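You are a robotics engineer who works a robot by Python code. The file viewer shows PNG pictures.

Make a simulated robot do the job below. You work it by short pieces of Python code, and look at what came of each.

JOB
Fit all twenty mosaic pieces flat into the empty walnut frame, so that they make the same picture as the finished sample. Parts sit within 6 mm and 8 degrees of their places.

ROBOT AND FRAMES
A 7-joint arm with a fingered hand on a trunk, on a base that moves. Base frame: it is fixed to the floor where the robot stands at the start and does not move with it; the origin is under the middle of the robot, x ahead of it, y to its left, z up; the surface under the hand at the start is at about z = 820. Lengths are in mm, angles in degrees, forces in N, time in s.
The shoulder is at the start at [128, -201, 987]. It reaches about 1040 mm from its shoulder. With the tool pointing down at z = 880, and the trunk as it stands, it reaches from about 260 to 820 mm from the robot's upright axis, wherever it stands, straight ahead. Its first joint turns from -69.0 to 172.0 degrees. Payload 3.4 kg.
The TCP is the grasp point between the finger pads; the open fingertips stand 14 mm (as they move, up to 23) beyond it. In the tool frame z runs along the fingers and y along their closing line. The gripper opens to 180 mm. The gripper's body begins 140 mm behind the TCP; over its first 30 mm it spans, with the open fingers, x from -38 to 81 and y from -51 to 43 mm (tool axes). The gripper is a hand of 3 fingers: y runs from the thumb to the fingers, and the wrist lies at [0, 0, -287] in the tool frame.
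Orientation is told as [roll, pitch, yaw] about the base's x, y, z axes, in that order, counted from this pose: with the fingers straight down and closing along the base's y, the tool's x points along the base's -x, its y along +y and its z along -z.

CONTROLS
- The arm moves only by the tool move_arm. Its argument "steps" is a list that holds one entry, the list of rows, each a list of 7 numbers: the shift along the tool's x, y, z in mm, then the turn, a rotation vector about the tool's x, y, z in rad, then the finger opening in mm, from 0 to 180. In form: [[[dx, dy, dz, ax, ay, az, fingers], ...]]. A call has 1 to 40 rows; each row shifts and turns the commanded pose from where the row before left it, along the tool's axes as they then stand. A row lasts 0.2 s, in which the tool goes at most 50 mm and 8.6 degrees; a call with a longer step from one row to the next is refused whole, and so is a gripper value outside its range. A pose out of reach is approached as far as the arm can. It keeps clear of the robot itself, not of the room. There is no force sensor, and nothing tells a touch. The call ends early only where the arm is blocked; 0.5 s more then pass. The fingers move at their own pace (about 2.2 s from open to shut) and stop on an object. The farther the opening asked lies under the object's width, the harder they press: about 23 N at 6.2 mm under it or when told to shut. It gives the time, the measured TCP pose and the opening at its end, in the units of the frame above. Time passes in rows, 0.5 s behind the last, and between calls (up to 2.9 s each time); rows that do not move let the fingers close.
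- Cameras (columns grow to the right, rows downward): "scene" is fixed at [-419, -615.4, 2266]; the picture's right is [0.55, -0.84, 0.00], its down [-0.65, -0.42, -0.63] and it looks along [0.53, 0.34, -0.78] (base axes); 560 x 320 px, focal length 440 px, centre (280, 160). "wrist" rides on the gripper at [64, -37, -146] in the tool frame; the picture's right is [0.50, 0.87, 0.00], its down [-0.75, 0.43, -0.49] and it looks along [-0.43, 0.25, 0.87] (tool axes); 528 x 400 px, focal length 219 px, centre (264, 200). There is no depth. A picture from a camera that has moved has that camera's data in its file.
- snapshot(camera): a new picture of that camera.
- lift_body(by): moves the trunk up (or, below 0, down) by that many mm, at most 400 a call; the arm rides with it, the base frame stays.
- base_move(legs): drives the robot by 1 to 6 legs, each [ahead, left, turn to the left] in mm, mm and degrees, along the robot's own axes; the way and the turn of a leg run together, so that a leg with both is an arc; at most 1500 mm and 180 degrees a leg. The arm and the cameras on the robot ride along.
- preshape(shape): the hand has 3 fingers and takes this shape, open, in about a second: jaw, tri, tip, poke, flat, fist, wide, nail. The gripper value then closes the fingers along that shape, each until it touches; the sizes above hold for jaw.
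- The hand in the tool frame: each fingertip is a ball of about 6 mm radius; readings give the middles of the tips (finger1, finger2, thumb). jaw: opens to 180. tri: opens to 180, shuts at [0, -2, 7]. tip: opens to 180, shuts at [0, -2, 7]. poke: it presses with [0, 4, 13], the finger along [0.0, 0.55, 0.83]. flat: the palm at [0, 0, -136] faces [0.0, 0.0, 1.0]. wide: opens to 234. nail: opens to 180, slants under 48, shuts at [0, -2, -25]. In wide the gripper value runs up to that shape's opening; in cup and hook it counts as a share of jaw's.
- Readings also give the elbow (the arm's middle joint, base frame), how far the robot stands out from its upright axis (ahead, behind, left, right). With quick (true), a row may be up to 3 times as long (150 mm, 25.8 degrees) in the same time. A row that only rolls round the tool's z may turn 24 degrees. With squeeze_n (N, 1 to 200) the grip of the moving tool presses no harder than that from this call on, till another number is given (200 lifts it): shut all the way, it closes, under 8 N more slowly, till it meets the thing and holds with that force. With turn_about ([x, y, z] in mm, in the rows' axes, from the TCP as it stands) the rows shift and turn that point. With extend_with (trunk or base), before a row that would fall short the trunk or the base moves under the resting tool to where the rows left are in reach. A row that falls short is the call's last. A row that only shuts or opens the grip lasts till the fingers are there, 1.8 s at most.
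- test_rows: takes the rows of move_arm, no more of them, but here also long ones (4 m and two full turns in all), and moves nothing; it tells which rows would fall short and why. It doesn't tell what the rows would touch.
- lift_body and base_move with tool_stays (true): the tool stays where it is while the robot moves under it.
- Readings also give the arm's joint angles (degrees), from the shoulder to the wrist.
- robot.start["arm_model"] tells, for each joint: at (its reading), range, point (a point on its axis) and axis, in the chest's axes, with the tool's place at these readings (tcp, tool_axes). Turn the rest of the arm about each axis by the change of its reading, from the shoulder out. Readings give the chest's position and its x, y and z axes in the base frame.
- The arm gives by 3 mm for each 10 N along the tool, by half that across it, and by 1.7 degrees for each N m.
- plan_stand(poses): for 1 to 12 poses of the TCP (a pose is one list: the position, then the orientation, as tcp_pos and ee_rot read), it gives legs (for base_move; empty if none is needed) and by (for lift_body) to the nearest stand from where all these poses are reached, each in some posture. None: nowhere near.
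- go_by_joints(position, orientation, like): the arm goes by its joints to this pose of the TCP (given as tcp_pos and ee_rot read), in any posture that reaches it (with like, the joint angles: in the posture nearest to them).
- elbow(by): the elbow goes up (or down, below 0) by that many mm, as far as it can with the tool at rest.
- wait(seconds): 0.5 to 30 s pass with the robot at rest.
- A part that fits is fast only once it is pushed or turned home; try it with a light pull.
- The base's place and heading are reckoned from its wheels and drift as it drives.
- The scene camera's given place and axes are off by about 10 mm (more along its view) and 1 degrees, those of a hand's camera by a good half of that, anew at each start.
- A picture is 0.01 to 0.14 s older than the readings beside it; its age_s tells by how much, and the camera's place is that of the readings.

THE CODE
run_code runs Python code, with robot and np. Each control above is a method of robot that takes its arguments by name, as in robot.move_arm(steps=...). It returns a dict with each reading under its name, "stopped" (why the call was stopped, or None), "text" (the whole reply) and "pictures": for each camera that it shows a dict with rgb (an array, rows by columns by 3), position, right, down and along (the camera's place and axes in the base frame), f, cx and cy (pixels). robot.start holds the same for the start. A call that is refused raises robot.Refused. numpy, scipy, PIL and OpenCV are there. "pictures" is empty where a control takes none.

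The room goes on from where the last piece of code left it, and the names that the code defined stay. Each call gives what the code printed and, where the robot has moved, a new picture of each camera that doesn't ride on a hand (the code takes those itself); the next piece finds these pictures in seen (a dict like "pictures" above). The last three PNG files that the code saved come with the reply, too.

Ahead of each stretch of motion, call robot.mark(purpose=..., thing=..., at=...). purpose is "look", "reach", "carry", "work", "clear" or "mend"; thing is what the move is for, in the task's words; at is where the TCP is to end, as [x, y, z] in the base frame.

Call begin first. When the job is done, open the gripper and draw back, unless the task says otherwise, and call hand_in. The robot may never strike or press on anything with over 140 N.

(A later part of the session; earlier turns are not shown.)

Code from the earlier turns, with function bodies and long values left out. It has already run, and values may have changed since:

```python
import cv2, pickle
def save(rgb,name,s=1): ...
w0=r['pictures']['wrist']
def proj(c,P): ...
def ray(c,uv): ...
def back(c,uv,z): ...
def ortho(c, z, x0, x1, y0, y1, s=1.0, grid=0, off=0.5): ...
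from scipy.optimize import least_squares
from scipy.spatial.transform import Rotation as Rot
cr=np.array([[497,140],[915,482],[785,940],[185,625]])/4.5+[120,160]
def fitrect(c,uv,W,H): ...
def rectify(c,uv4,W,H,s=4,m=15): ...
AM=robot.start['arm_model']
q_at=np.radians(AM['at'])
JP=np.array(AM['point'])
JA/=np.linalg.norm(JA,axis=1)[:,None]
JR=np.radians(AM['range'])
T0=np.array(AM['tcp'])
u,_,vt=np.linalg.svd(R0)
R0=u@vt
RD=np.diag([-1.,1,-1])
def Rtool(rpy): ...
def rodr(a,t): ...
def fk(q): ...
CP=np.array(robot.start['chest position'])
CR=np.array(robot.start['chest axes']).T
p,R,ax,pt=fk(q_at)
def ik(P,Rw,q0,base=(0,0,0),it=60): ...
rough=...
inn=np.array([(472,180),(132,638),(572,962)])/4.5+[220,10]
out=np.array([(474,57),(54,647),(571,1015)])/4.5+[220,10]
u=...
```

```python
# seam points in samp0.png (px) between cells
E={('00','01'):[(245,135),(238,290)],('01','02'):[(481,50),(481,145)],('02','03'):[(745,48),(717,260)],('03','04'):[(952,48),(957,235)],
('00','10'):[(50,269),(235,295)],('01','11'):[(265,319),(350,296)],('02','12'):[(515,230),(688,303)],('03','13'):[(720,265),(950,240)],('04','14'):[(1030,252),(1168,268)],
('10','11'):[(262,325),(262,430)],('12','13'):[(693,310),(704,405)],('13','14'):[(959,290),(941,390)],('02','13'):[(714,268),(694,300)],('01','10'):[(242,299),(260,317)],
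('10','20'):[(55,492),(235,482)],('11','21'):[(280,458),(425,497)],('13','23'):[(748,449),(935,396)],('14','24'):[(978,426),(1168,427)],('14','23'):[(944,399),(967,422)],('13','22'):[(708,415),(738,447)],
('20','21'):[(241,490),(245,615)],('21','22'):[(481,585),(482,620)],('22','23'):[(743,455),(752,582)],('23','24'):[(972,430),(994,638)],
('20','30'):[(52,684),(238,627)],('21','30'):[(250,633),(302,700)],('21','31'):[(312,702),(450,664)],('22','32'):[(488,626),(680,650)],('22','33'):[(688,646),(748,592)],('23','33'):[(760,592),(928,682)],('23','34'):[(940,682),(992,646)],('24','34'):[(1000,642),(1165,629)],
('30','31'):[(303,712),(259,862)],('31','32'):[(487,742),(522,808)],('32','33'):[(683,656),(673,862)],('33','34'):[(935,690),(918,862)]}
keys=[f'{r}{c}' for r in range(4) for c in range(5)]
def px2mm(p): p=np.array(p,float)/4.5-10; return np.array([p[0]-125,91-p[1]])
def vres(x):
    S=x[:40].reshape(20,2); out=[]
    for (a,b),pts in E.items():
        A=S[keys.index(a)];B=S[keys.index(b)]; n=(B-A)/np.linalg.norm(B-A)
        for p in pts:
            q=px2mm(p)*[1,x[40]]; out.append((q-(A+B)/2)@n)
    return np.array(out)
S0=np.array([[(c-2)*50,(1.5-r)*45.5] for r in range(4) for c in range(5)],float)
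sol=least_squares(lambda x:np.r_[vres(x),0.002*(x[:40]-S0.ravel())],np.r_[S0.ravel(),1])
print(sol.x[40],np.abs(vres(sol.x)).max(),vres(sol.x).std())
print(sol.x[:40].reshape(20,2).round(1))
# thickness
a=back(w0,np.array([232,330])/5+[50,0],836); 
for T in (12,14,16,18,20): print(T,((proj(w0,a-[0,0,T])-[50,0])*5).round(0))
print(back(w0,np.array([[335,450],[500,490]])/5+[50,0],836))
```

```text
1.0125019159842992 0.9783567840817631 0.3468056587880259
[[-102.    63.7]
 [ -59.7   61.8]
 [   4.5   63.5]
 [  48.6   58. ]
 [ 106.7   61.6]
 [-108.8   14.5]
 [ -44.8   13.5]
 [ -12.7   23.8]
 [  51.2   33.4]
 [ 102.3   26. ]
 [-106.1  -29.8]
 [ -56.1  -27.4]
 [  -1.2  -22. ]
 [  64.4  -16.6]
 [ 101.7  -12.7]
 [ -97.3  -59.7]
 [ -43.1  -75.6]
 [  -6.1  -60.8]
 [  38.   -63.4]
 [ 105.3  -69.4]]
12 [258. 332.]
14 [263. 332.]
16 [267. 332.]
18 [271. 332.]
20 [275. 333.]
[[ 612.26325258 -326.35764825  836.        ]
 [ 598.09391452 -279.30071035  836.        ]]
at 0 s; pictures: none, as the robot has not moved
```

```python
SEED=sol.x[:40].reshape(20,2).copy(); PW,PH=250.,182*sol.x[40]
def clip(poly,n,d):
    out=[]
    for i in range(len(poly)):
        a,b=poly[i],poly[(i+1)%len(poly)]; fa,fb=a@n-d,b@n-d
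        if fa<=0: out.append(a)
        if fa*fb<0: out.append(a+(b-a)*fa/(fa-fb))
    return out
def cell(i,S,W,H,g=0.):
    w,h=W/2-g,H/2-g
    poly=[np.array(p,float) for p in [(-w,-h),(w,-h),(w,h),(-w,h)]]
    for j in range(20):
        if j!=i:
            n=S[j]-S[i]; n=n/np.linalg.norm(n); poly=clip(poly,n,(S[i]+S[j])/2@n-g)
    return np.array(poly)
def centroid(P):
    Q=np.roll(P,-1,0); cr_=P[:,0]*Q[:,1]-P[:,1]*Q[:,0]; return ((P+Q)*cr_[:,None]).sum(0)/(3*cr_.sum())
CELL={k:cell(i,SEED,PW,PH,0.4) for i,k in enumerate(keys)}
def edges(P):
    Q=np.roll(P,-1,0); t=Q-P; L=np.linalg.norm(t,axis=1); t=t/L[:,None]; n=np.stack([t[:,1],-t[:,0]],1); return t,n,L,(n*P).sum(1)
def contact(P,c,u,rho):
    t,n,L,d=edges(P); den=n@u
    r=np.where(den>1e-6,(d+rho-n@c)/np.maximum(den,1e-6),1e9); j=r.argmin()
    s=(c+r[j]*u-P[j])@t[j]
    return r[j],j,min(s,L[j]-s),np.degrees(np.arctan2(u[0]*n[j,1]-u[1]*n[j,0],den[j]))
def U(a): a=np.radians(a); return np.array([np.cos(a),np.sin(a)])
def grasps(P,rho=6):
    res=[]; g0=centroid(P)
    for th in range(0,120,2):
        us=[U(th+120*i) for i in range(3)]; c=g0.copy()
        for it in range(60):
            r=np.array([contact(P,c,u,rho)[0] for u in us]); c=c+0.5*sum((r[i]-r.mean())*us[i] for i in range(3))
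        C=[contact(P,c,u,rho) for u in us]; r=np.array([x[0] for x in C])
        if np.ptp(r)>0.3: continue
        ang=np.array([x[3] for x in C]); mg=min(x[2] for x in C)
        nn=edges(P)[1][[x[1] for x in C]]; na=np.sort(np.degrees(np.arctan2(nn[:,1],nn[:,0]))); gapn=np.diff(np.r_[na,na[0]+360]).max()
        sc=np.abs(ang).max()+0.5*abs(ang.mean())+3*max(0,7-mg)+0.3*np.linalg.norm(c-g0)+0.3*max(0,gapn-150)
        res.append(dict(sc=sc,th=th,c=c,r=r.mean(),ang=ang,mg=mg,gapn=gapn,off=np.linalg.norm(c-g0)))
    return sorted(res,key=lambda g:g['sc'])
GR={k:grasps(CELL[k]) for k in keys}
im=np.full((900,1200,3),255,np.uint8)
def tp(p): return (int(600+p[0]*4.3),int(450-p[1]*4.3))
for k in keys:
    g=GR[k][0]; print(k,g['th'],g['c'].round(1),'gap',round(2*(g['r']-6),1),g['ang'].round(0),'mg',round(g['mg'],1),'gapn',round(g['gapn']),'off',round(g['off'],1))
    cv2.polylines(im,[np.array([tp(p) for p in CELL[k]])],True,(0,0,0),1); cv2.putText(im,k,tp(g['c']),0,0.6,(0,0,255),2)
    for i in range(3): cv2.line(im,tp(g['c']),tp(g['c']+(g['r']-6)*U(g['th']+120*i)),(255,0,0),1)
save(im,'cells.png')
```

```text
00 88 [-102.7   66.1] gap 51.2 [  2. -28.  29.] mg 9.2 gapn 177 off 0.5
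01 76 [-54.3  65. ] gap 55.5 [ 14. -19.   5.] mg 3.1 gapn 144 off 1.6
02 108 [ 1.4 67.7] gap 51.1 [-18.  19.   5.] mg 10.5 gapn 157 off 0.1
03 64 [53.6 68.9] gap 52.1 [ 26. -11. -28.] mg 7.1 gapn 174 off 2.0
04 98 [100.   65.1] gap 53.9 [ -8. -11.  22.] mg 0.2 gapn 153 off 3.6
10 46 [-100.3   17.8] gap 50.5 [ -2.  14. -13.] mg -0.8 gapn 136 off 2.7
11 2 [-50.4  15.7] gap 44.2 [ 16. -15.  13.] mg 13.3 gapn 148 off 1.7
12 62 [-8.  21.7] gap 42.7 [  5.  16. -18.] mg 17.1 gapn 142 off 2.7
13 70 [42.7 25.1] gap 44.5 [ 26.  -1. -25.] mg 12.7 gapn 171 off 5.7
14 56 [98.1 25.6] gap 42.9 [ 27.  -4. -27.] mg 11.9 gapn 174 off 2.2
20 70 [-104.6  -26.1] gap 40.9 [ 23. -10. -24.] mg 8.6 gapn 167 off 0.6
21 60 [-56.8 -29.4] gap 47.7 [ 15.   3. -15.] mg 9.3 gapn 150 off 1.6
22 4 [  6.7 -19.4] gap 48.8 [  1. -20.  19.] mg 11.6 gapn 159 off 4.1
23 116 [ 58.9 -16.2] gap 48.5 [-11.   5.  10.] mg 13.9 gapn 136 off 2.2
24 92 [104.4 -17.4] gap 47.3 [ -3. -26.  28.] mg 8.0 gapn 174 off 0.9
30 46 [-96.9 -64.4] gap 57.4 [ -8.  14. -16.] mg 4.1 gapn 142 off 3.5
31 34 [-47.6 -69.6] gap 44.4 [-12.  10.  -4.] mg 2.6 gapn 142 off 4.1
32 98 [ -4.5 -62.4] gap 42.9 [-15. -16.  19.] mg 15.8 gapn 155 off 2.2
33 46 [ 42.9 -65.8] gap 54.5 [ 15.  11. -16.] mg 10.9 gapn 151 off 0.7
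34 14 [ 98.8 -66.3] gap 53.5 [-14.  -6.  16.] mg 7.9 gapn 142 off 1.3
at 0 s; pictures: cells.png
```

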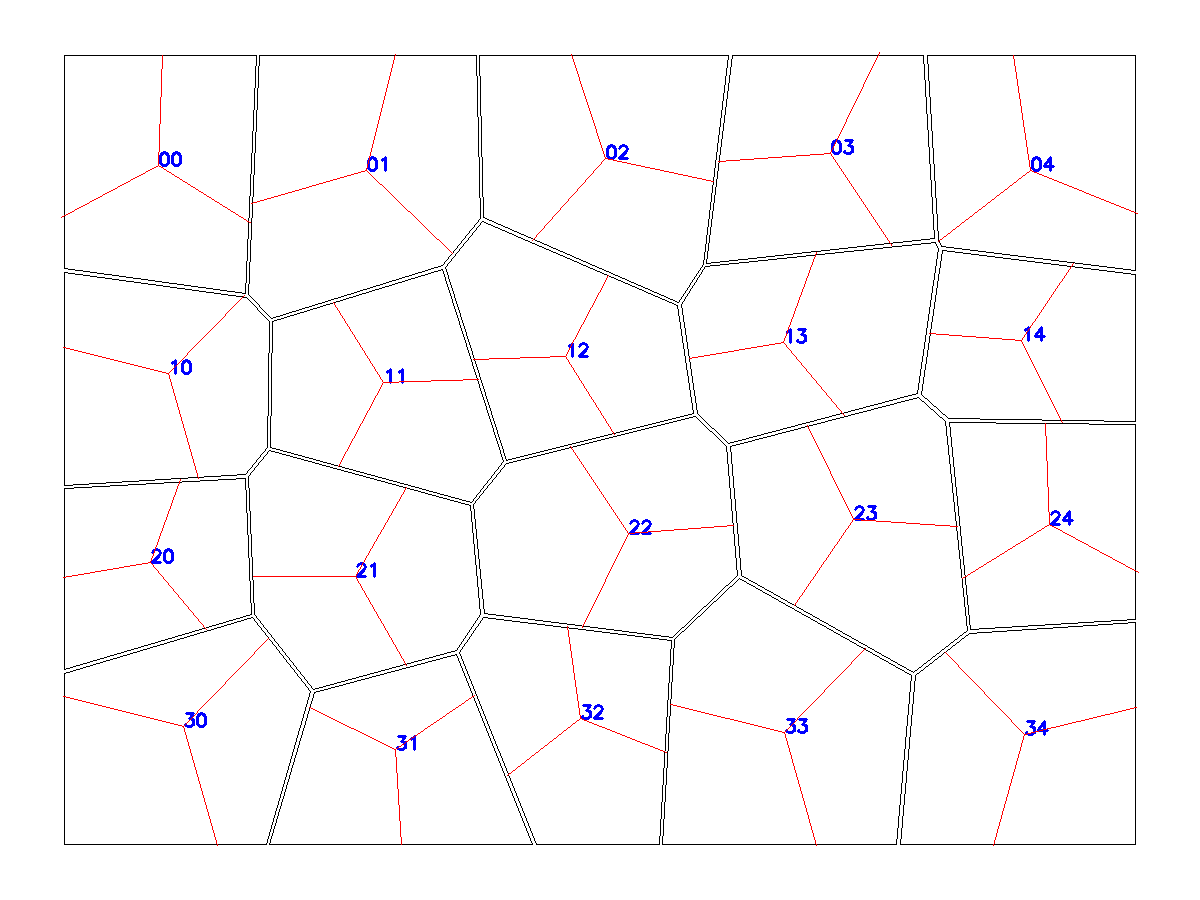

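```python
def grasps(P,rho=6,mgmin=7):
    res=[]; g0=centroid(P)
    for th in range(0,120,1):
        us=[U(th+120*i) for i in range(3)]; c=g0.copy()
        for it in range(40):
            r=np.array([contact(P,c,u,rho)[0] for u in us]); c=c+0.5*sum((r[i]-r.mean())*us[i] for i in range(3))
        C=[contact(P,c,u,rho) for u in us]; r=np.array([x[0] for x in C])
        if np.ptp(r)>0.3: continue
        ang=np.array([x[3] for x in C]); mg=min(x[2] for x in C)
        nn=edges(P)[1][[x[1] for x in C]]; na=np.sort(np.degrees(np.arctan2(nn[:,1],nn[:,0]))); gapn=np.diff(np.r_[na,na[0]+360]).max()
        sc=np.abs(ang).max()+1.0*abs(ang.mean())+8*max(0,mgmin-mg)+0.3*np.linalg.norm(c-g0)+0.3*max(0,gapn-150)
        res.append(dict(sc=sc,th=th,c=c,r=r.mean(),ang=ang,mg=mg,gapn=gapn,off=np.linalg.norm(c-g0)))
    return sorted(res,key=lambda g:g['sc'])
GR={k:grasps(CELL[k]) for k in keys}
for k in keys:
    g=GR[k][0]; print(k,g['th'],g['c'].round(1),'gap',round(2*(g['r']-6),1),g['ang'].round(0),'mg',round(g['mg'],1),'gapn',round(g['gapn']),'off',round(g['off'],1))
ST=dict(robot.start); YAW=0.1; VIEWS=[]
def upd(r):
    global YAW
    for k,v in r.items():
        if k not in('pictures','text'): ST[k]=v
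    y=ST['ee_rot'][2]; YAW=y+360*round((YAW-y)/360)
def show():
    print('t',ST['t'],'tcp',ST['tcp_pos'],'rot',ST['ee_rot'],'gap',ST['finger_gap'],'tips',ST['fingertips'],'q',ST['joint angles'],'stopped',ST['stopped'])
def mkrows(wps,gap0=None,smooth=True):
    # wps: (x,y,z,yaw,gap,speed mm/row)
    P0=np.array(ST['tcp_pos'],float); Rm=Rtool(ST['ee_rot'])
    pts=[np.r_[P0,YAW,GAPC if gap0 is None else gap0]]; T=[0.]
    for w in wps:
        p=np.array(w[:5],float); d=p-pts[-1]
        T.append(T[-1]+max(np.linalg.norm(d[:3])/w[5],abs(d[3])/8.2,abs(d[4])/16,0.3)); pts.append(p)
    pts=np.array(pts); n=int(np.ceil(T[-1]-1e-6)); tt=np.arange(n+1)*T[-1]/n
    S=np.stack([np.interp(tt,T,pts[:,i]) for i in range(5)],1)
    if smooth and n>1:
        Sp=np.vstack([S[:1],S,S[-1:]]); S=0.5*(Sp[1:]+Sp[:-1])
    tilt=Rot.from_matrix(Rm@Rtool([0,0,YAW]).T).as_rotvec()
    rows=[]; Rp=Rm; N=len(S)-1
    for i in range(1,N+1):
        Rn=Rot.from_rotvec(tilt*(1-i/N)).as_matrix()@Rtool([0,0,S[i,3]])
        rows.append([*(Rp.T@(S[i,:3]-S[i-1,:3])),*Rot.from_matrix(Rp.T@Rn).as_rotvec(),float(np.clip(S[i,4],0,180))]); Rp=Rn
    return [[float(v) for v in r] for r in rows],S
GAPC=180.
def go(wps,smooth=True,quiet=False,**kw):
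    global YAW,GAPC
    rows,S=mkrows(wps,smooth=smooth)
    for i in range(0,len(rows),40):
        r=robot.move_arm(steps=[rows[i:i+40]],**kw); YAW=S[min(i+40,len(rows)),3]; upd(r)
        if r['stopped']: print('STOPPED',r['text']); break
    GAPC=float(wps[-1][4])
    if not quiet: print('rows',len(rows),'err',(np.array(ST['tcp_pos'])-wps[-1][:3]).round(1),round(YAW-wps[-1][3],1)); show()
    return r
def test(wps):
    rows,S=mkrows(wps); return robot.test_rows(steps=[rows[:40]])['text']
def snap(tag=''):
    r=robot.snapshot(camera='wrist'); c=dict(r['pictures']['wrist']); c['tcp']=np.array(ST['tcp_pos']); c['rot']=np.array(ST['ee_rot']); c['tips']=np.array(ST['fingertips']); c['gap']=ST['finger_gap']; c['tag']=tag; c['base']=list(ST['robot x, y, heading'])
    VIEWS.append(c); return c
w0.update(tcp=np.array(ST['tcp_pos']),rot=np.array(ST['ee_rot']),tips=np.array(ST['fingertips']),gap=180.,tag='start',base=list(ST['robot x, y, heading'])); VIEWS.append(w0)
# finger directions in the base frame at yaw 0: thumb -90, finger1 150, finger2 30
th=GR['04'][0]['th']; print([ (106.8+th-30+120*i)%360 for i in range(3)], [(-97.5+th-30+120*i)%360 for i in range(3)])
print(robot.snapshot(camera='wrist').keys())
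```

```text
00 89 [-103.    66.1] gap 51.2 [  1. -29.  28.] mg 8.7 gapn 177 off 0.6
01 87 [-56.5  63.3] gap 56.9 [  3. -30.  -6.] mg 7.0 gapn 144 off 1.2
02 109 [ 1.3 67.9] gap 51.1 [-19.  18.   4.] mg 10.9 gapn 157 off 0.1
03 63 [53.7 69.2] gap 52.0 [ 27. -10. -27.] mg 7.0 gapn 174 off 2.2
04 2 [97.8 69.9] gap 53.7 [ -2. -32.  21.] mg 3.6 gapn 173 off 4.0
10 85 [-101.5   11.9] gap 52.1 [ -3. -25.  -3.] mg 3.8 gapn 142 off 3.8
11 3 [-50.5  15.8] gap 44.2 [ 15. -16.  12.] mg 12.7 gapn 148 off 1.9
12 61 [-8.2 21.8] gap 42.7 [  6.  17. -17.] mg 16.8 gapn 142 off 2.6
13 70 [42.7 25.1] gap 44.5 [ 26.  -1. -25.] mg 12.7 gapn 171 off 5.7
14 55 [98.2 25.8] gap 42.9 [ 28.  -3. -26.] mg 11.5 gapn 174 off 2.2
20 69 [-104.5  -25.9] gap 40.8 [ 24.  -9. -23.] mg 8.9 gapn 167 off 0.7
21 60 [-56.8 -29.4] gap 47.7 [ 15.   3. -15.] mg 9.3 gapn 150 off 1.6
22 4 [  6.7 -19.4] gap 48.8 [  1. -20.  19.] mg 11.6 gapn 159 off 4.1
23 116 [ 58.9 -16.2] gap 48.5 [-11.   5.  10.] mg 13.9 gapn 136 off 2.2
24 92 [104.4 -17.4] gap 47.3 [ -3. -26.  28.] mg 8.0 gapn 174 off 0.9
30 3 [-96.3 -69.2] gap 51.9 [-19. -17.  27.] mg 10.1 gapn 164 off 1.8
31 41 [-46.9 -69.7] gap 45.1 [-19.   3. -11.] mg 5.9 gapn 142 off 3.9
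32 96 [ -4.2 -62.6] gap 42.9 [-13. -14.  21.] mg 16.4 gapn 155 off 2.1
33 46 [ 42.9 -65.8] gap 54.5 [ 15.  11. -16.] mg 10.9 gapn 151 off 0.7
34 13 [ 98.7 -66.4] gap 53.5 [-13.  -5.  17.] mg 7.6 gapn 142 off 1.1
[78.8, 198.8, 318.8] [234.5, 354.5, 114.5]
dict_keys(['stopped', 'text', 'taken', 'pictures'])
at 0 s; pictures: none, as the robot has not moved
```

```python
from scipy import ndimage as ndi
CAMP=np.array([64.,-37,-146]); 
_c=w0; _R=Rtool(w0['rot']); CAMR=_R.T@np.stack([_c['right'],_c['down'],_c['along']],1); print(CAMR.round(4),_R.T@(_c['position']-w0['tcp']))
CAL=np.zeros(8)  # rotvec(3, cam axes), shift(3, cam axes), df, k1
def cam(c,cal=None):
    cal=CAL if cal is None else cal
    R=np.stack([c['right'],c['down'],c['along']],1); u,_,vt=np.linalg.svd(R); R=u@vt
    R2=R@Rot.from_rotvec(cal[:3]).as_matrix()
    return dict(rgb=c['rgb'],position=c['position']+R@cal[3:6],right=R2[:,0],down=R2[:,1],along=R2[:,2],f=c['f']*(1+cal[6]),cx=c['cx'],cy=c['cy'])
def R2(a): a=np.radians(a); return np.array([[np.cos(a),-np.sin(a)],[np.sin(a),np.cos(a)]])
CEN={k:centroid(CELL[k]) for k in keys}
def wpoly(k,pose,z):
    P=(CELL[k]-CEN[k])@R2(pose[2]).T+pose[:2]; return np.c_[P,np.full(len(P),z)]
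def fimg(c):
    if 'F' not in c: c['F']=np.asarray(c['rgb']).astype(np.float32)
    return c['F']
def samp(F,uv):
    sh=uv.shape[:-1]; m=(uv.reshape(-1,1,2)-0.5).astype(np.float32)
    out=np.concatenate([cv2.remap(F,m[i:i+30000,:,0],m[i:i+30000,:,1],cv2.INTER_LINEAR) for i in range(0,len(m),30000)])
    return out.reshape(*sh,-1)
def edge_meas(c,a,b,rng=3.,trim=2.,chunk=7.,mask=None,minmag=6):
    # image segment a-b -> list of (point on edge in image, strength, fraction)
    L=np.linalg.norm(b-a)
    if L<2*trim+3: return []
    t=(b-a)/L; n=np.array([t[1],-t[0]]); F=fimg(c); out=[]
    nc=max(1,int(round((L-2*trim)/chunk))); bs=np.linspace(trim,L-trim,nc+1); o=np.arange(-rng-1,rng+1.01,0.25)
    for i in range(nc):
        s=np.linspace(bs[i],bs[i+1],9); uv=a+s[:,None,None]*t+o[None,:,None]*n
        if uv[...,0].min()<1 or uv[...,1].min()<1 or uv[...,0].max()>F.shape[1]-1 or uv[...,1].max()>F.shape[0]-1: continue
        if mask is not None and mask[uv[...,1].astype(int),uv[...,0].astype(int)].any(): continue
        pr=samp(F,uv).mean(0); g=np.linalg.norm(ndi.gaussian_filter1d(pr,2.0,axis=0,order=1,mode='nearest'),axis=1)*4
        w=g*np.exp(-0.5*(o/(rng*0.9))**2); j=w[2:-2].argmax()+2
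        while 1<j<len(o)-2 and max(g[j-1],g[j+1])>g[j]: j+=1 if g[j+1]>g[j-1] else -1
        if j<=2 or j>=len(o)-3 or g[j]<minmag: continue
        d=0.5*(g[j-1]-g[j+1])/(g[j-1]-2*g[j]+g[j+1]); out.append((a+s.mean()*t+(o[j]+0.25*d)*n,g[j],s.mean()/L))
    return out
def linedist(a,b,p):
    t=b-a; t=t/np.linalg.norm(t,axis=-1,keepdims=True); d=p-a; return d[...,0]*t[...,1]-d[...,1]*t[...,0]
def piece_meas(c,k,pose,z,rng,mask=None):
    uv=proj(cam(c),wpoly(k,pose,z)); M=[]
    for j in range(len(uv)):
        for p,g,s in edge_meas(c,uv[j],uv[(j+1)%len(uv)],rng,mask=mask): M.append((j,*p,g))
    return np.array(M).reshape(-1,4)
def piece_res(cc,k,pose,z,M):
    uv=proj(cc,wpoly(k,pose,z)); j=M[:,0].astype(int); return linedist(uv[j],uv[(j+1)%len(uv)],M[:,1:3])
def fit_piece(c,k,pose,z,rngs=(3,2,1.5),mask=None,free_z=False):
    x=np.r_[pose,z,0.]; cc=cam(c)
    for rng in rngs:
        M=piece_meas(c,k,x[:3],x[3],rng,mask)
        if len(M)<4: return np.array(pose,float),z,9,len(M)
        f=lambda v: np.r_[piece_res(cc,k,v[:3],v[3] if free_z else z,M),0.02*(v[:3]-pose),1e-3*(v[3]-z)]
        s=least_squares(f,x[:4],loss='soft_l1',f_scale=0.3); x[:4]=s.x
    r=f(x[:4])[:len(M)]
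    return x[:3].copy(),x[3],float(np.sqrt(np.mean(r**2))),len(M)
def overlay(c,polys,box=None,s=5,pts=None,pad=25):
    cc=cam(c); uvs=[proj(cc,P) for P in polys]
    if box is None:
        A=np.vstack(uvs); box=[int(max(0,A[:,0].min()-pad)),int(max(0,A[:,1].min()-pad)),int(min(528,A[:,0].max()+pad)),int(min(400,A[:,1].max()+pad))]
    im=cv2.resize(np.asarray(c['rgb']).astype(np.uint8)[box[1]:box[3],box[0]:box[2]],None,fx=s,fy=s,interpolation=cv2.INTER_CUBIC)
    for uv in uvs: cv2.polylines(im,[np.round(((uv-box[:2])*s-0.5)*16).astype(np.int32)],True,(255,0,255),1,cv2.LINE_AA,4)
    if pts is not None:
        for p in pts: cv2.circle(im,tuple(np.round((p-box[:2])*s-0.5).astype(int).tolist()),2,(255,255,0),-1)
    return im
def procr(A,B):
    a=A-A.mean(0); b=B-B.mean(0); ang=np.degrees(np.arctan2((a[:,0]*b[:,1]-a[:,1]*b[:,0]).sum(),(a*b).sum())); return np.r_[B.mean(0)-R2(ang)@A.mean(0),ang]
print(CELL['21'].round(1))
ZT=820.; TH=14.
obs=back(w0,np.array([(1103,60),(990,262)])/5+[50,0],834)[:,:2]
P=CELL['21']; i1=np.linalg.norm(P-[-67,-56],axis=1).argmin(); i2=np.linalg.norm(P-[-30,-12],axis=1).argmin()
p0=procr(P[[i1,i2]]-CEN['21'],obs); POSE={}
POSE['21'],z,e,n=fit_piece(w0,'21',p0,834,free_z=True); print(p0,POSE['21'],z,e,n)
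save(overlay(w0,[wpoly('21',POSE['21'],z)],s=8),'ov.png')
```

```text
[[ 0.4975 -0.7558 -0.4258]
 [ 0.8675  0.432   0.2469]
 [-0.0026 -0.4922  0.8705]] [  64.06430514  -36.78824278 -145.5       ]
[[-27.7 -38.3]
 [-30.2 -12.9]
 [-76.9  -0.1]
 [-81.7  -6.2]
 [-80.3 -38.3]
 [-66.7 -55.7]
 [-33.3 -46.7]]
[ 442.29976977 -161.70469675  -54.92910192] [ 441.12367839 -161.61101268  -52.78679201] 828.9022388156334 0.31188054544056887 16
at 0 s; pictures: ov.png
```

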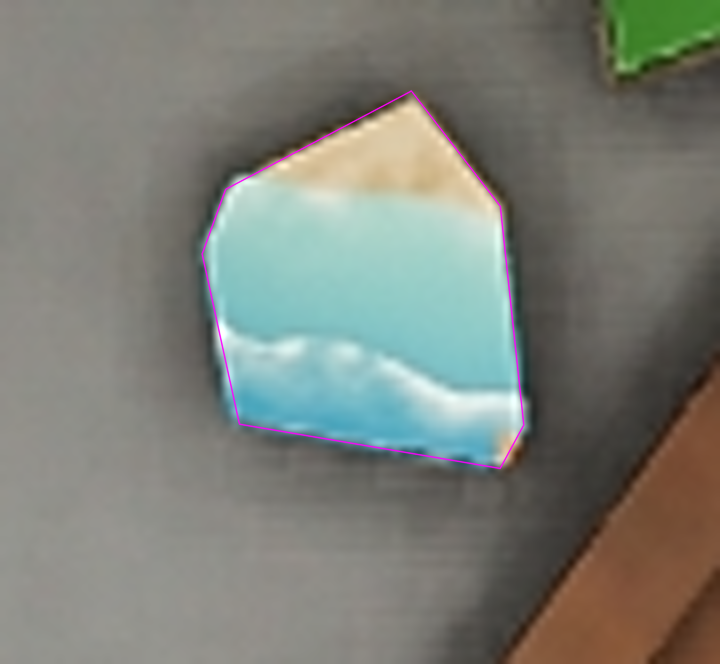

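```python
def gpoint(k,pose,g=None):
    g=g or GR[k][0]; return R2(pose[2])@(g['c']-CEN[k])+pose[:2]
gp=gpoint('21',POSE['21']); print(gp)
print(test([(500,-130,985,50,125,30),(*gp,895,97.2,72,25)]))
robot.mark(purpose='reach',thing='mosaic piece (teal sea, row 3 column 2)',at=[float(gp[0]),float(gp[1]),846.])
go([(500,-130,985,50,125,30)]); v1=snap('in21a')
go([(*gp,895,97.2,72,25)]); v2=snap('hov21')
save(v1['rgb'],'a.png',2); save(v2['rgb'],'b.png',2)
```

```text
[ 439.63705131 -162.09443669]
every row is in reach
fingertips at the last pose, as now bent (base frame): [[400.0, -249.0, 888.0], [379.0, -85.0, 888.0], [533.0, -149.0, 888.0]]
rows 8 err [-2.4  0.2 -0.1] -0.1
t 3.2 tcp [497.6, -129.8, 984.9] rot [0.2, -0.1, 49.9] gap 123.4 tips [[60.3, 34.7, 7.2], [-59.8, 33.5, 7.1], [-0.7, -69.1, 7.1]] q [144.3, 43.5, -87.8, 102.4, -60.6, 108.0, 104.2] stopped None
rows 7 err [-3.1  0.2 -1.8] -0.1
t 5.3 tcp [436.5, -161.9, 893.2] rot [-0.3, -0.1, 97.1] gap 71.4 tips [[37.6, 21.5, 7.6], [-36.5, 20.8, 7.3], [-0.7, -41.4, 8.0]] q [135.2, 54.1, -84.1, 121.8, -64.8, 103.3, 64.3] stopped None
at 5 s; pictures: scene, a.png, b.png
```

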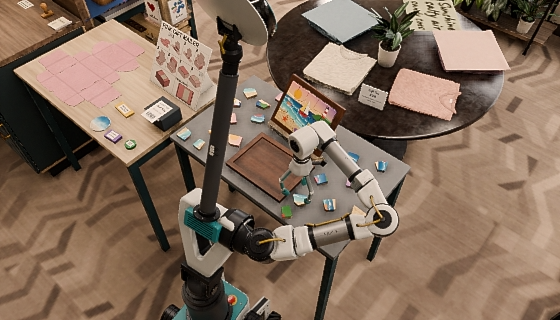

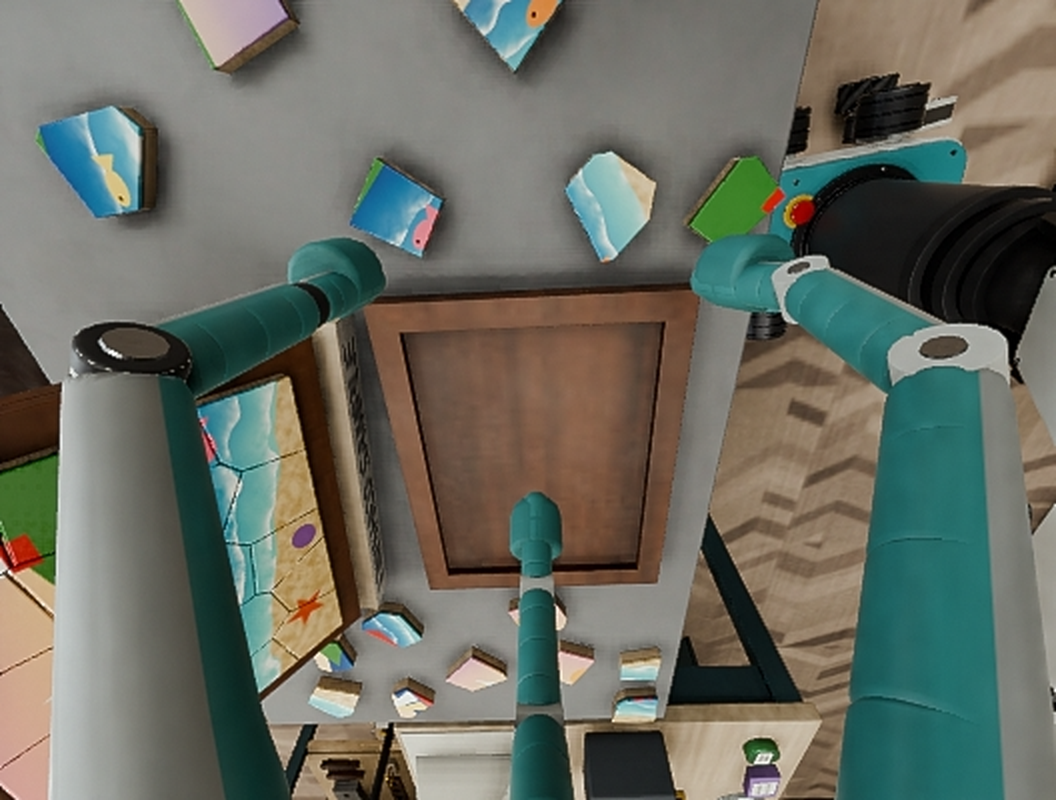

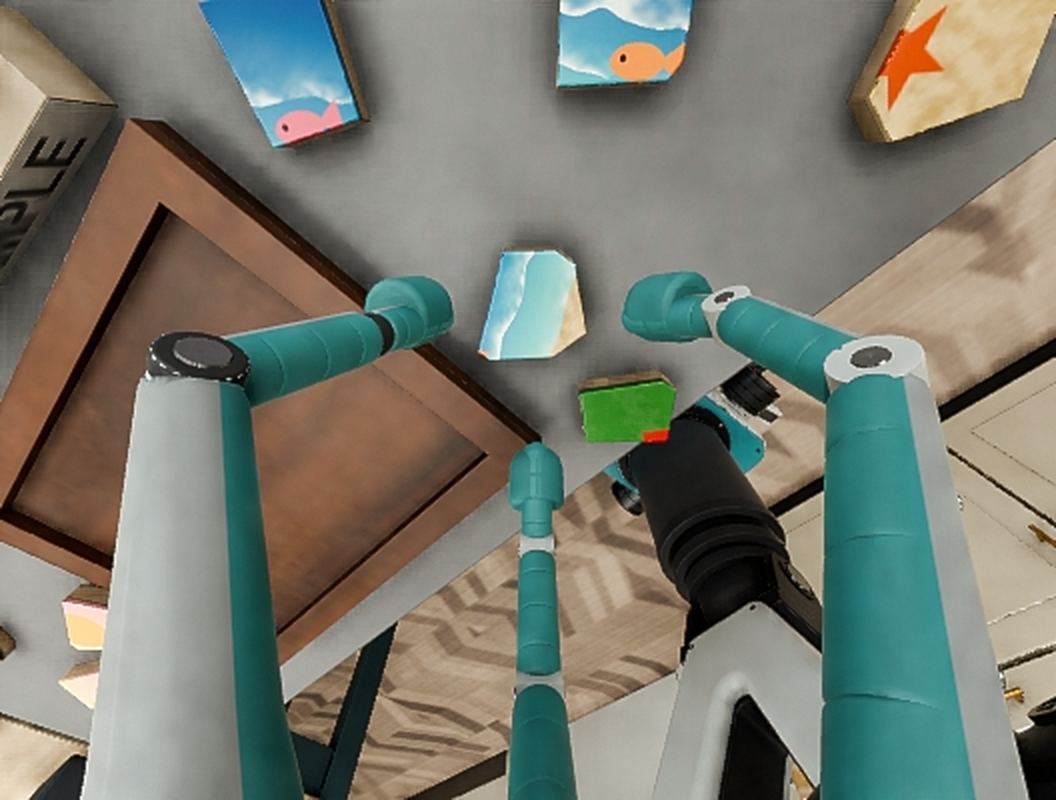

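```python
for c in VIEWS:
    Rc=np.stack([c['right'],c['down'],c['along']],1); Rt=Rc@CAMR.T
    print(c['tag'],(c['position']-Rt@CAMP).round(1),c['tcp'],Rot.from_matrix(Rt@RD).as_euler('xyz',degrees=True).round(2),c['rot'],c['base'],c['age_s'])
v2b=robot.snapshot(camera='wrist')['pictures']['wrist']; print(v2b['position'],v2['position'],np.abs(v2b['rgb'].astype(int)-v2['rgb']).mean())
Rt=Rtool(v2['rot']); tips=v2['tcp']+v2['tips']@Rt.T
save(overlay(v2,[wpoly('21',POSE['21'],834)],box=[160,100,380,290],s=5,pts=proj(v2,tips)),'a.png')
save(seen['scene']['rgb'][150:230,260:350],'b.png',11)
print(ST)
```

```text
start [ 547.8 -103.3 1067.1] [ 547.9 -103.5 1067.6] [-0.   0.   0.1] [0.  0.  0.1] [-2.2, -3.0, 0.2] 0.036
in21a [ 498.3 -130.9  985.3] [ 497.6 -129.8  984.9] [-3.000e-02 -2.000e-01  5.002e+01] [ 0.2 -0.1 49.9] [-2.2, -3.0, 0.2] 0.027
hov21 [ 437.8 -160.5  894. ] [ 436.5 -161.9  893.2] [-0.25 -0.15 97.2 ] [-0.3 -0.1 97.1] [-2.2, -3.0, 0.2] 0.048
[ 482.  -219.8 1040. ] [ 482.  -219.8 1040. ] 1.5217487373737373
{'stopped': None, 'text': 't: 0.0\ntcp_pos: [547.9, -103.5, 1067.6]\nee_rot: [0.0, 0.0, 0.1]\nfinger_gap: 180.0\nshape: jaw\nfingertips: [[83.9, 47.7, 6.3], [-82.3, 48.5, 7.2], [0.3, -95.9, 7.2]]\njoint angles: [148.2, 32.9, -87.5, 82.1, -60.6, 115.2, 146.6]\nelbow: [401.1, -382.8, 1196.1]\ntrunk travel left (down, up): [-100.0, 442.0]\nrobot x, y, heading: [-2.2, -3.0, 0.2]\nstands out: [658.0, 255.0, 238.0, 462.0]\nchest position: [114.1, -2.6, 993.1]\nchest axes: [[0.9294, 0.0013, -0.369], [0.0, 1.0, 0.0036], [0.369, -0.0034, 0.9294]]', 't': 5.3, 'tcp_pos': [436.5, -161.9, 893.2], 'ee_rot': [-0.3, -0.1, 97.1], 'finger_gap': 71.4, 'shape': 'jaw', 'fingertips': [[37.6, 21.5, 7.6], [-36.5, 20.8, 7.3], [-0.7, -41.4, 8.0]], 'joint angles': [135.2, 54.1, -84.1, 121.8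, -64.8, 103.3, 64.3], 'elbow': [354.5, -493.8, 1090.7], 'trunk travel left (down, up)': [-100.0, 442.0], 'robot x, y, heading': [-2.2, -3.0, 0.2], 'stands out': [548.0, 255.0, 238.0, 570.0], 'chest position': [115.2, -5.3, 992.3], 'chest axes': [[0.9286, 0.0017, -0.3712], [0.0, 1.0, 0.0044], [0.3712, -0.0041, 0.9286]], 'pictures': {'scene': {'position': array([-419. , -615.4, 2266. ]), 'right': array([ 0.5459, -0.8378,  0.    ]), 'down': array([-0.6508, -0.4241, -0.6298]), 'along': array([ 0.5277,  0.3439, -0.7767]), 'f': 439.6, 'cx': 280.0, 'cy': 160.0, 'age_s': 0.02, 'rgb': array([[[148, 107,  77],
        [151, 110,  79],
        [148, 107,  76],
        ...,
        [ 10,   6,   0],
        [  1,   0,   0],
        [  0,   0,   0]],

       [[135,  97,  66],
        [144, 105,  74],
        [154, 114,  83],
        ...,
        [  2,   0,   0],
        [  4,   0,   0],
        [ 47,  37,  26]],

       [[134,  98,  67],
        [145, 108,  77],
        [155, 117,  85],
        ...,
        [  0,   0,   0],
        [ 47,  37,  26],
        [179, 163, 145]],

       ...,

       [[163, 132, 106],
        [157, 126, 100],
        [156, 124,  99],
        ...,
        [  5,   0,   0],
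        [  5,   2,   1],
        [  7,   4,   3]],

       [[163, 134, 107],
        [159, 129, 102],
        [157, 125, 100],
        ...,
        [  6,   3,   2],
        [  6,   4,   2],
        [  7,   5,   3]],

       [[163, 134, 107],
        [161, 130, 104],
        [160, 128, 102],
        ...,
        [  6,   3,   3],
        [  6,   4,   1],
        [  7,   5,   1]]], shape=(320, 560, 3), dtype=uint8)}, 'wrist': {'position': array([ 483.9, -140.4, 1213.1]), 'right': array([-0.499 ,  0.8666,  0.0026]), 'down': array([0.755 , 0.4333, 0.4922]), 'along': array([ 0.4254,  0.2476, -0.8705]), 'f': 218.9, 'cx': 264.0, 'cy': 200.0, 'age_s': 0.036, 'rgb': array([[[164, 146, 127],
        [159, 142, 122],
        [156, 137, 117],
        ...,
        [150, 127, 100],
        [150, 125, 100],
        [147, 121,  97]],

       [[165, 146, 127],
        [163, 145, 125],
        [159, 140, 119],
        ...,
        [148, 124,  98],
        [146, 121,  96],
        [145, 118,  95]],

       [[164, 146, 127],
        [163, 145, 124],
        [160, 142, 120],
        ...,
        [146, 121,  96],
        [145, 119,  95],
        [147, 121,  98]],

       ...,

       [[105,  91,  70],
        [106,  92,  71],
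        [107,  92,  71],
        ...,
        [148, 145, 133],
        [159, 155, 142],
        [174, 168, 155]],

       [[105,  91,  70],
        [107,  94,  72],
        [109,  95,  73],
        ...,
        [147, 144, 131],
        [158, 153, 140],
        [172, 167, 153]],

       [[107,  93,  72],
        [107,  93,  72],
        [111,  97,  76],
        ...,
        [147, 143, 131],
        [156, 152, 139],
        [170, 166, 152]]], shape=(400, 528, 3), dtype=uint8)}}, 'arm_model': {'at': [148.18, 32.92, -87.49, 82.14, -60.57, 115.21, 146.58], 'range': [[-66.0, 170.0], [-23.0, 147.0], [-147.0, 147.0], [2.0, 144.0], [-164.0, 164.0], [-115.0, 115.0], [-172.0, 172.0]], 'point': [[14.5, -122.5, -0.4], [14.4, -197.4, -0.1], [65.0, -259.9, 82.7], [191.0, -378.9, 291.4], [238.5, -313.6, 377.7], [260.9, -94.0, 496.0], [281.4, -94.4, 445.0]], 'axis': [[-0.0013, -1.0, 0.0034], [0.8525, -0.0029, -0.5228], [0.4381, -0.5416, 0.7174], [-0.8641, -0.0339, 0.5021], [0.3052, 0.758, 0.5765], [-0.7731, 0.5507, -0.3147], [0.3731, -0.0065, -0.9278]], 'slides': [False, False, False, False, False, False, False], 'tcp': [368.1, -95.9, 229.5], 'tool_axes': [[-0.9278, 0.0, -0.3731], [0.0024, 1.0, -0.006], [0.3731, -0.0065, -0.9278]]}, "joints allow a turn about the tool's z of": [110.0, -240.0]}
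at 5 s; pictures: a.png, b.png
```

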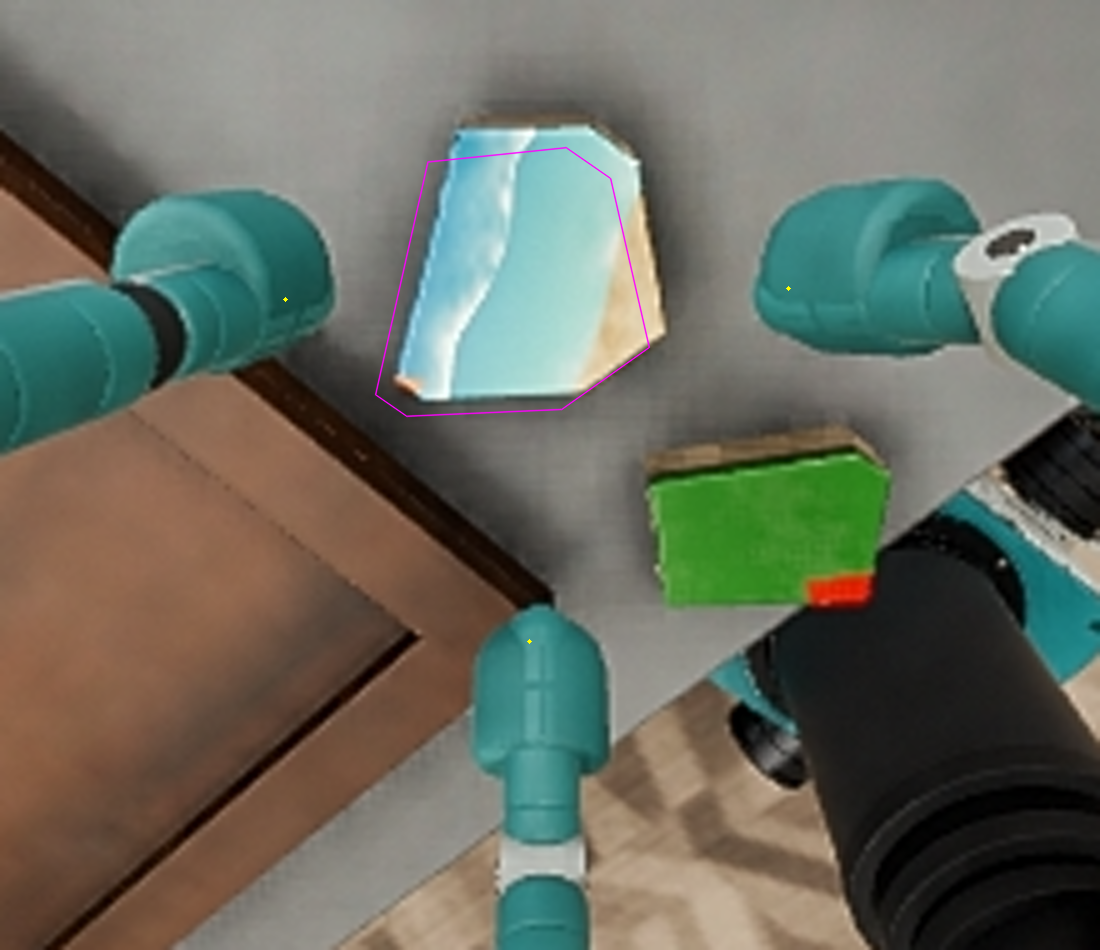

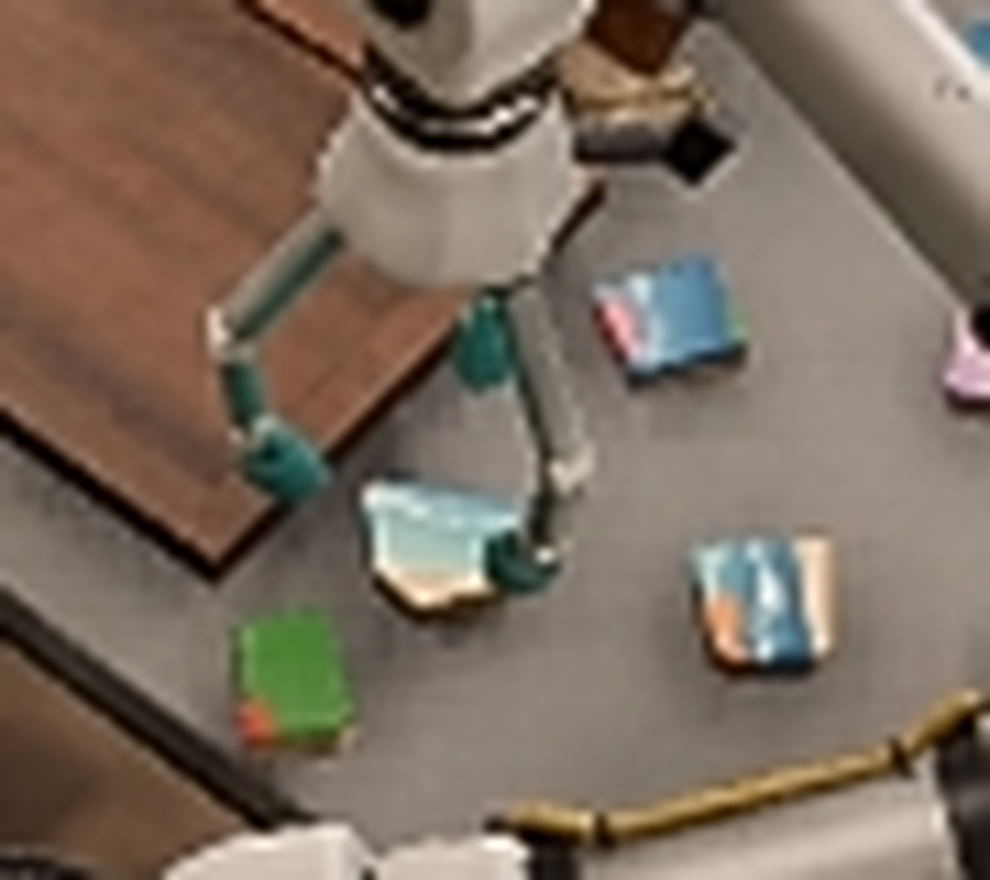

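```python
ST.pop('text',None); ST.pop('pictures',None)
# frame corners order: NR, FR, FL, NL  (near/far, right/left)
SG=np.array([[1,-1],[1,1],[-1,1],[-1,-1]])
def fcorn(F,w,h,z): return np.c_[(SG*[w/2,h/2])@R2(F[2]).T+F[:2],np.full(4,z)]
pk=[(0,'i',0,inn[0]),(0,'i',1,inn[1]),(0,'i',2,inn[2]),(0,'o',0,out[0]),(0,'o',1,out[1]),(0,'o',2,out[2])]
pk+=[(1,a,j,np.array(p)/2) for a,j,p in [('o',1,(365,299)),('o',2,(430,589)),('o',3,(657,582)),('i',1,(400,333)),('i',0,(665,322)),('i',3,(637,568)),('i',2,(448,574))]]
pk+=[(2,a,j,np.array(p)/2) for a,j,p in [('o',1,(131,119)),('i',1,(160,203)),('i',0,(487,454)),('o',0,(541,443))]]
pp=[(0,5,np.array((1103,60))/5+[50,0]),(0,1,np.array((990,262))/5+[50,0]),(0,2,np.array((1158,290))/5+[50,0]),
(1,5,np.array((657,182))/2),(1,1,np.array((565,190))/2),(1,2,np.array((603,262))/2),
(2,5,np.array((666,333))/5+[160,100]),(2,1,np.array((457,128))/5+[160,100]),(2,2,np.array((395,381))/5+[160,100]),(2,0,np.array((592,126))/5+[160,100]),(2,4,np.array((580,391))/5+[160,100])]
def f(x):
    cal=np.r_[x[:6],0,0]; F=x[6:9]; r=[]
    cs=[cam(c,cal) for c in VIEWS]
    for v,a,j,p in pk: r+=list(proj(cs[v],fcorn(F,*(x[9:11] if a=='i' else x[11:13]),x[13])[j])-p)
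    for v,j,p in pp: r+=list(proj(cs[v],wpoly('21',x[14:17],x[17])[j])-p)
    return np.r_[r,x[:3]/0.01*0.5,x[3:6]/4*0.5]
s=least_squares(f,np.r_[np.zeros(6),520,22,-97.5,255,187,300,230,835,POSE['21'],834],x_scale='jac')
print(s.x.round(3),np.degrees(s.x[:3]),s.fun.round(1))
```

```text
[ 1.00000e-03 -2.00000e-02  2.90000e-02 -2.23000e+00  1.59800e+00
  1.32600e+00  5.30418e+02  3.06350e+01 -9.94510e+01  2.54385e+02
  1.88467e+02  3.01229e+02  2.29335e+02  8.34509e+02  4.43511e+02
 -1.62772e+02 -5.60130e+01  8.33403e+02] [ 0.03466432 -1.17182748  1.67250409] [ 0.6 -0.1 -0.3  0.5  0.1 -0.  -1.3  0.2 -0.4 -0.4  0.6 -0.4 -0.3  2.4
  1.  -0.1 -0.7  0.2  0.   0.7 -0.3  0.3  0.1 -0.3  0.3 -0.5  0.9 -1.4
  0.3 -0.5  0.  -1.  -0.1  2.9  0.1 -1.8  0.2 -0.4 -0.4  0.4  0.6  0.3
  0.4  1.3 -1.2 -0.1  0.8 -0.7 -0.9  1.6 -0.5 -1.8  0.1 -0.3 -0.1 -0.
  0.  -1.   1.5 -0.3  0.2  0.2]
at 5 s; pictures: none, as the robot has not moved
```

```python
def dist(c,uv,k1):
    d=(uv-[c['cx'],c['cy']])/c['f']; return [c['cx'],c['cy']]+c['f']*d*(1+k1*(d**2).sum(-1,keepdims=True))
def vcam(c,cal,dv):
    cc=cam(c,cal); R=Rot.from_rotvec(dv[:3]).as_matrix()
    for k in('right','down','along'): cc[k]=R@cc[k]
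    cc['position']=cc['position']+dv[3:6]; return cc
for usef,usek,usev in [(1,0,0),(0,1,0),(1,1,0),(0,0,1),(1,1,1)]:
    def f(x):
        cal=np.r_[x[:6],x[18]*usef,0]; F=x[6:9]; r=[]; k1=x[19]*usek; dv=x[20:].reshape(3,6)*usev
        cs=[vcam(c,cal,dv[i]) for i,c in enumerate(VIEWS)]
        for v,a,j,p in pk: r+=list(dist(cs[v],proj(cs[v],fcorn(F,*(x[9:11] if a=='i' else x[11:13]),x[13])[j]),k1)-p)
        for v,j,p in pp: r+=list(dist(cs[v],proj(cs[v],wpoly('21',x[14:17],x[17])[j]),k1)-p)
        return np.r_[r,x[:3]/0.01*0.5,x[3:6]/4*0.5,x[18:20]*1,(x[20:].reshape(3,6)/[.005,.005,.005,1.5,1.5,1.5]*0.5).ravel()]
    s=least_squares(f,np.r_[np.zeros(6),520,22,-97.5,255,187,300,230,835,POSE['21'],834,np.zeros(20)],x_scale='jac')
    np.set_printoptions(suppress=True,linewidth=160)
    print(usef,usek,usev,'cost',round(s.cost,1),np.degrees(s.x[:3]).round(2),s.x[3:20].round(3)); 
    if usev: print((s.x[20:].reshape(3,6)*[57.3,57.3,57.3,1,1,1]).round(2))
print(s.fun[:56].round(1))
```

```text
1 0 0 cost 21.3 [-0.09 -1.21  1.79] [  -2.92     0.014    0.405  531.429   29.293  -99.575  252.808  187.482  299.449  228.243  833.869  444.439 -162.707  -56.138  832.245    0.01     0.   ]
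0 1 0 cost 20.9 [-0.08 -1.03  1.59] [  -2.817    1.782    1.349  530.162   31.15   -99.296  254.883  188.672  301.88   229.99   835.781  443.591 -162.644  -55.87   835.073    0.      -0.01 ]
1 1 0 cost 20.9 [-0.09 -1.04  1.61] [  -2.879    1.578    1.233  530.3     30.96   -99.318  254.662  188.541  301.628  229.825  835.644  443.703 -162.641  -55.892  834.857    0.001   -0.01 ]
0 0 1 cost 14.9 [0.37 0.12 0.13] [  -2.88     1.306    0.754  521.094   31.038  -97.49   255.513  190.13   302.964  231.491  830.936  440.896 -166.654  -54.166  833.349    0.      -0.   ]
[[-0.28 -0.01  0.05 -0.24 -0.95  0.64]
 [-0.17 -0.16  0.15  0.03  1.38 -0.04]
 [-0.14  0.49 -0.22  0.21 -0.42 -0.6 ]]
1 1 1 cost 14.8 [0.29 0.15 0.17] [  -3.415    0.457    0.275  521.622   31.069  -97.524  255.324  189.995  302.762  231.437  829.884  441.354 -166.46   -54.18   832.353    0.006   -0.001]
[[-0.26 -0.    0.05 -0.31 -0.96  0.69]
 [-0.17 -0.18  0.14  0.    1.3   0.16]
 [-0.14  0.5  -0.2   0.31 -0.35 -0.86]]
[ 0.8  0.2 -0.   0.5  0.  -0.  -1.1  0.7 -0.3 -0.4  0.5 -0.2 -0.4  1.3  0.3  0.2 -0.5  0.3  0.1 -0.2 -0.1 -0.4  0.2 -0.4 -0.3 -0.4  0.5 -0.7 -0.   0.3  0.5
 -1.3  0.4  2.3  0.3 -1.2  0.3 -0.3 -0.4  0.7  0.8 -0.3  0.7  0.6 -1.  -0.6  0.7 -0.7 -1.1  1.7 -0.7 -1.4 -0.  -0.3 -0.1  0.1]
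at 5 s; pictures: none, as the robot has not moved
```

```python
CAL=np.r_[np.radians([0.3,0.15,0.15]),-3.0,1.0,0.5,0,0]
DV={i:s.x[20:].reshape(3,6)[i].copy() for i in range(3)}
for i,c in enumerate(VIEWS): c['dv']=DV[i]
def cam(c,cal=None,dv=None):
    cal=CAL if cal is None else cal; dv=c.get('dv',np.zeros(6)) if dv is None else dv
    if 'R' not in c:
        R=np.stack([c['right'],c['down'],c['along']],1); u,_,vt=np.linalg.svd(R); c['R']=u@vt
    R=c['R']; Rd=Rot.from_rotvec(dv[:3]).as_matrix(); Q=Rd@R@Rot.from_rotvec(cal[:3]).as_matrix()
    return dict(rgb=c['rgb'],position=c['position']+Rd@R@cal[3:6]+dv[3:6],right=Q[:,0],down=Q[:,1],along=Q[:,2],f=c['f']*(1+cal[6]),cx=c['cx'],cy=c['cy'])
# texture of the sample, 2 px/mm, origin top-left
TEX=rectify(w0,cr,250,PH,2,0); TEXM=np.ones(TEX.shape[:2],np.uint8)
cv2.fillPoly(TEXM,[((np.array([(160,30),(430,30),(560,320),(660,400),(660,530),(580,580),(450,560),(395,450),(385,340)])/4.5-10)*2).astype(np.int32)],0)
def tex_pts(k,step=2.5,inset=2.5):
    P=CELL[k]; t,n,L,d=edges(P); g=np.stack(np.meshgrid(np.arange(P[:,0].min(),P[:,0].max(),step),np.arange(P[:,1].min(),P[:,1].max(),step)),-1).reshape(-1,2)
    g=g[((g@n.T-d)<-inset).all(1)]; uv=np.stack([(g[:,0]+PW/2)*2,(PH/2-g[:,1])*2],1)
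    ok=TEXM[uv[:,1].astype(int),uv[:,0].astype(int)]>0
    return g[ok]-CEN[k],samp(TEX.astype(np.float32),uv[ok])
def search(c,k,xy,z,rad=12,angs=range(0,360,3),mask=None,step=1.5):
    cc=cam(c); F=fimg(c); P=CELL[k]-CEN[k]; t,n,L,d=edges(P)
    ep=np.vstack([P[j]+np.arange(2,L[j]-1,3)[:,None]*t[j] for j in range(len(P))]); en=np.vstack([np.tile(n[j],(len(np.arange(2,L[j]-1,3)),1)) for j in range(len(P))])
    tp_,tc=tex_pts(k,4); o=np.arange(-rad,rad+.1,step); G=np.stack(np.meshgrid(o,o),-1).reshape(-1,1,2)+np.array(xy); res=[]
    def S(Q):
        uv=proj(cc,np.concatenate([Q,np.full(Q.shape[:-1]+(1,),z)],-1)); ok=(uv[...,0]>1)&(uv[...,0]<527)&(uv[...,1]>1)&(uv[...,1]<399)
        if mask is not None: ok&=~mask[np.clip(uv[...,1].astype(int),0,399),np.clip(uv[...,0].astype(int),0,527)]
        return samp(F,uv),ok
    for a in angs:
        R=R2(a); (A,ok1),(B,ok2)=S(G+(ep-1.6*en)@R.T),S(G+(ep+1.6*en)@R.T); ok=ok1&ok2
        es=(np.minimum(np.linalg.norm(A-B,axis=-1),110)*ok).sum(1)/np.maximum(ok.sum(1),0.5*len(ep))/110
        C,ok=S(G+tp_@R.T); w=ok[...,None]*1.; N=np.maximum(w.sum(1,keepdims=True),1)
        C=(C-(C*w).sum(1,keepdims=True)/N)*w; D=(tc-(tc*w).sum(1,keepdims=True)/N)*w
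        nc=(C*D).sum((1,2))/np.sqrt(((C*C).sum((1,2))+50*N[:,0,0])*((D*D).sum((1,2))+50*N[:,0,0]))
        sc=es+0.5*nc; j=sc.argmax(); res.append((sc[j],*G[j,0],a,es[j],nc[j]))
    res=np.array(sorted(res,reverse=True)); b=res[0]; alt=[r for r in res if abs((r[3]-b[3]+180)%360-180)>25]
    return b,(alt[0] if alt else b*0)
src={'04':1,'10':0,'14':1,'21':2,'23':1,'24':1,'30':2,'32':0,'01':0,'02':0,'22':0,'13':0,'12':0,'33':0}
rough.update({'04':(628,-296),'10':(485,-272),'14':(360,-140),'30':(368,-338),'32':(625,-380),'01':(553,250),'02':(648,338),'22':(720,240),'13':(810,268),'12':(748,385),'33':(842,365)})
tiles=[]
for k,v in src.items():
    b,alt=search(VIEWS[v],k,rough[k],834,15); POSE[k]=b[1:4].copy(); print(k,b.round(2),alt.round(2))
    im=overlay(VIEWS[v],[wpoly(k,POSE[k],834)],s=4,pad=8); tiles.append(cv2.resize(im,(240,240)))
def sheet(tiles,n=5):
    tiles=list(tiles)
    while len(tiles)%n: tiles.append(np.zeros_like(tiles[0]))
    return np.vstack([np.hstack(tiles[i:i+n]) for i in range(0,len(tiles),n)])
save(sheet(tiles),'a.png')
```

```text
04 [   1.26  629.5  -302.    105.      0.89    0.74] [   0.97  631.   -302.     15.      0.85    0.25]
10 [   1.45  485.   -275.    216.      0.99    0.91] [   0.91  482.   -276.5    33.      0.7     0.42]
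14 [   0.94  364.5  -150.5    48.      0.52    0.84] [   0.66  349.5  -129.5   114.      0.41    0.49]
21 [   1.44  441.5  -167.5   306.      0.99    0.9 ] [   0.64  441.5  -167.5   279.      0.5     0.27]
23 [   1.34  741.5  -244.    264.      0.88    0.92] [   0.63  746.   -247.    291.      0.38    0.51]
24 [   1.24  575.   -186.    228.      0.78    0.91] [   0.67  578.   -187.5   255.      0.42    0.51]
30 [   1.4   371.   -342.5    39.      0.95    0.89] [   0.78  375.5  -345.5    66.      0.46    0.64]
32 [   1.44  625.   -383.     18.      0.98    0.91] [   0.67  625.   -390.5   294.      0.52    0.3 ]
01 [  1.38 553.   236.5  198.     0.97   0.82] [  0.6  550.   235.     9.     0.61  -0.01]
02 [  1.25 648.   330.5  225.     0.93   0.63] [  0.67 645.   327.5  117.     0.65   0.03]
22 [  1.18 718.5  225.   291.     0.71   0.93] [  0.71 712.5  225.   114.     0.55   0.32]
13 [  1.29 805.5  260.5  258.     0.82   0.93] [  0.75 805.5  262.   231.     0.45   0.61]
12 [  1.31 746.5  377.5  288.     0.86   0.89] [  0.72 746.5  371.5    9.     0.47   0.5 ]
33 [  1.16 839.   356.   330.     0.72   0.88] [  0.6  839.   356.   243.     0.56   0.08]
at 5 s; pictures: a.png
```

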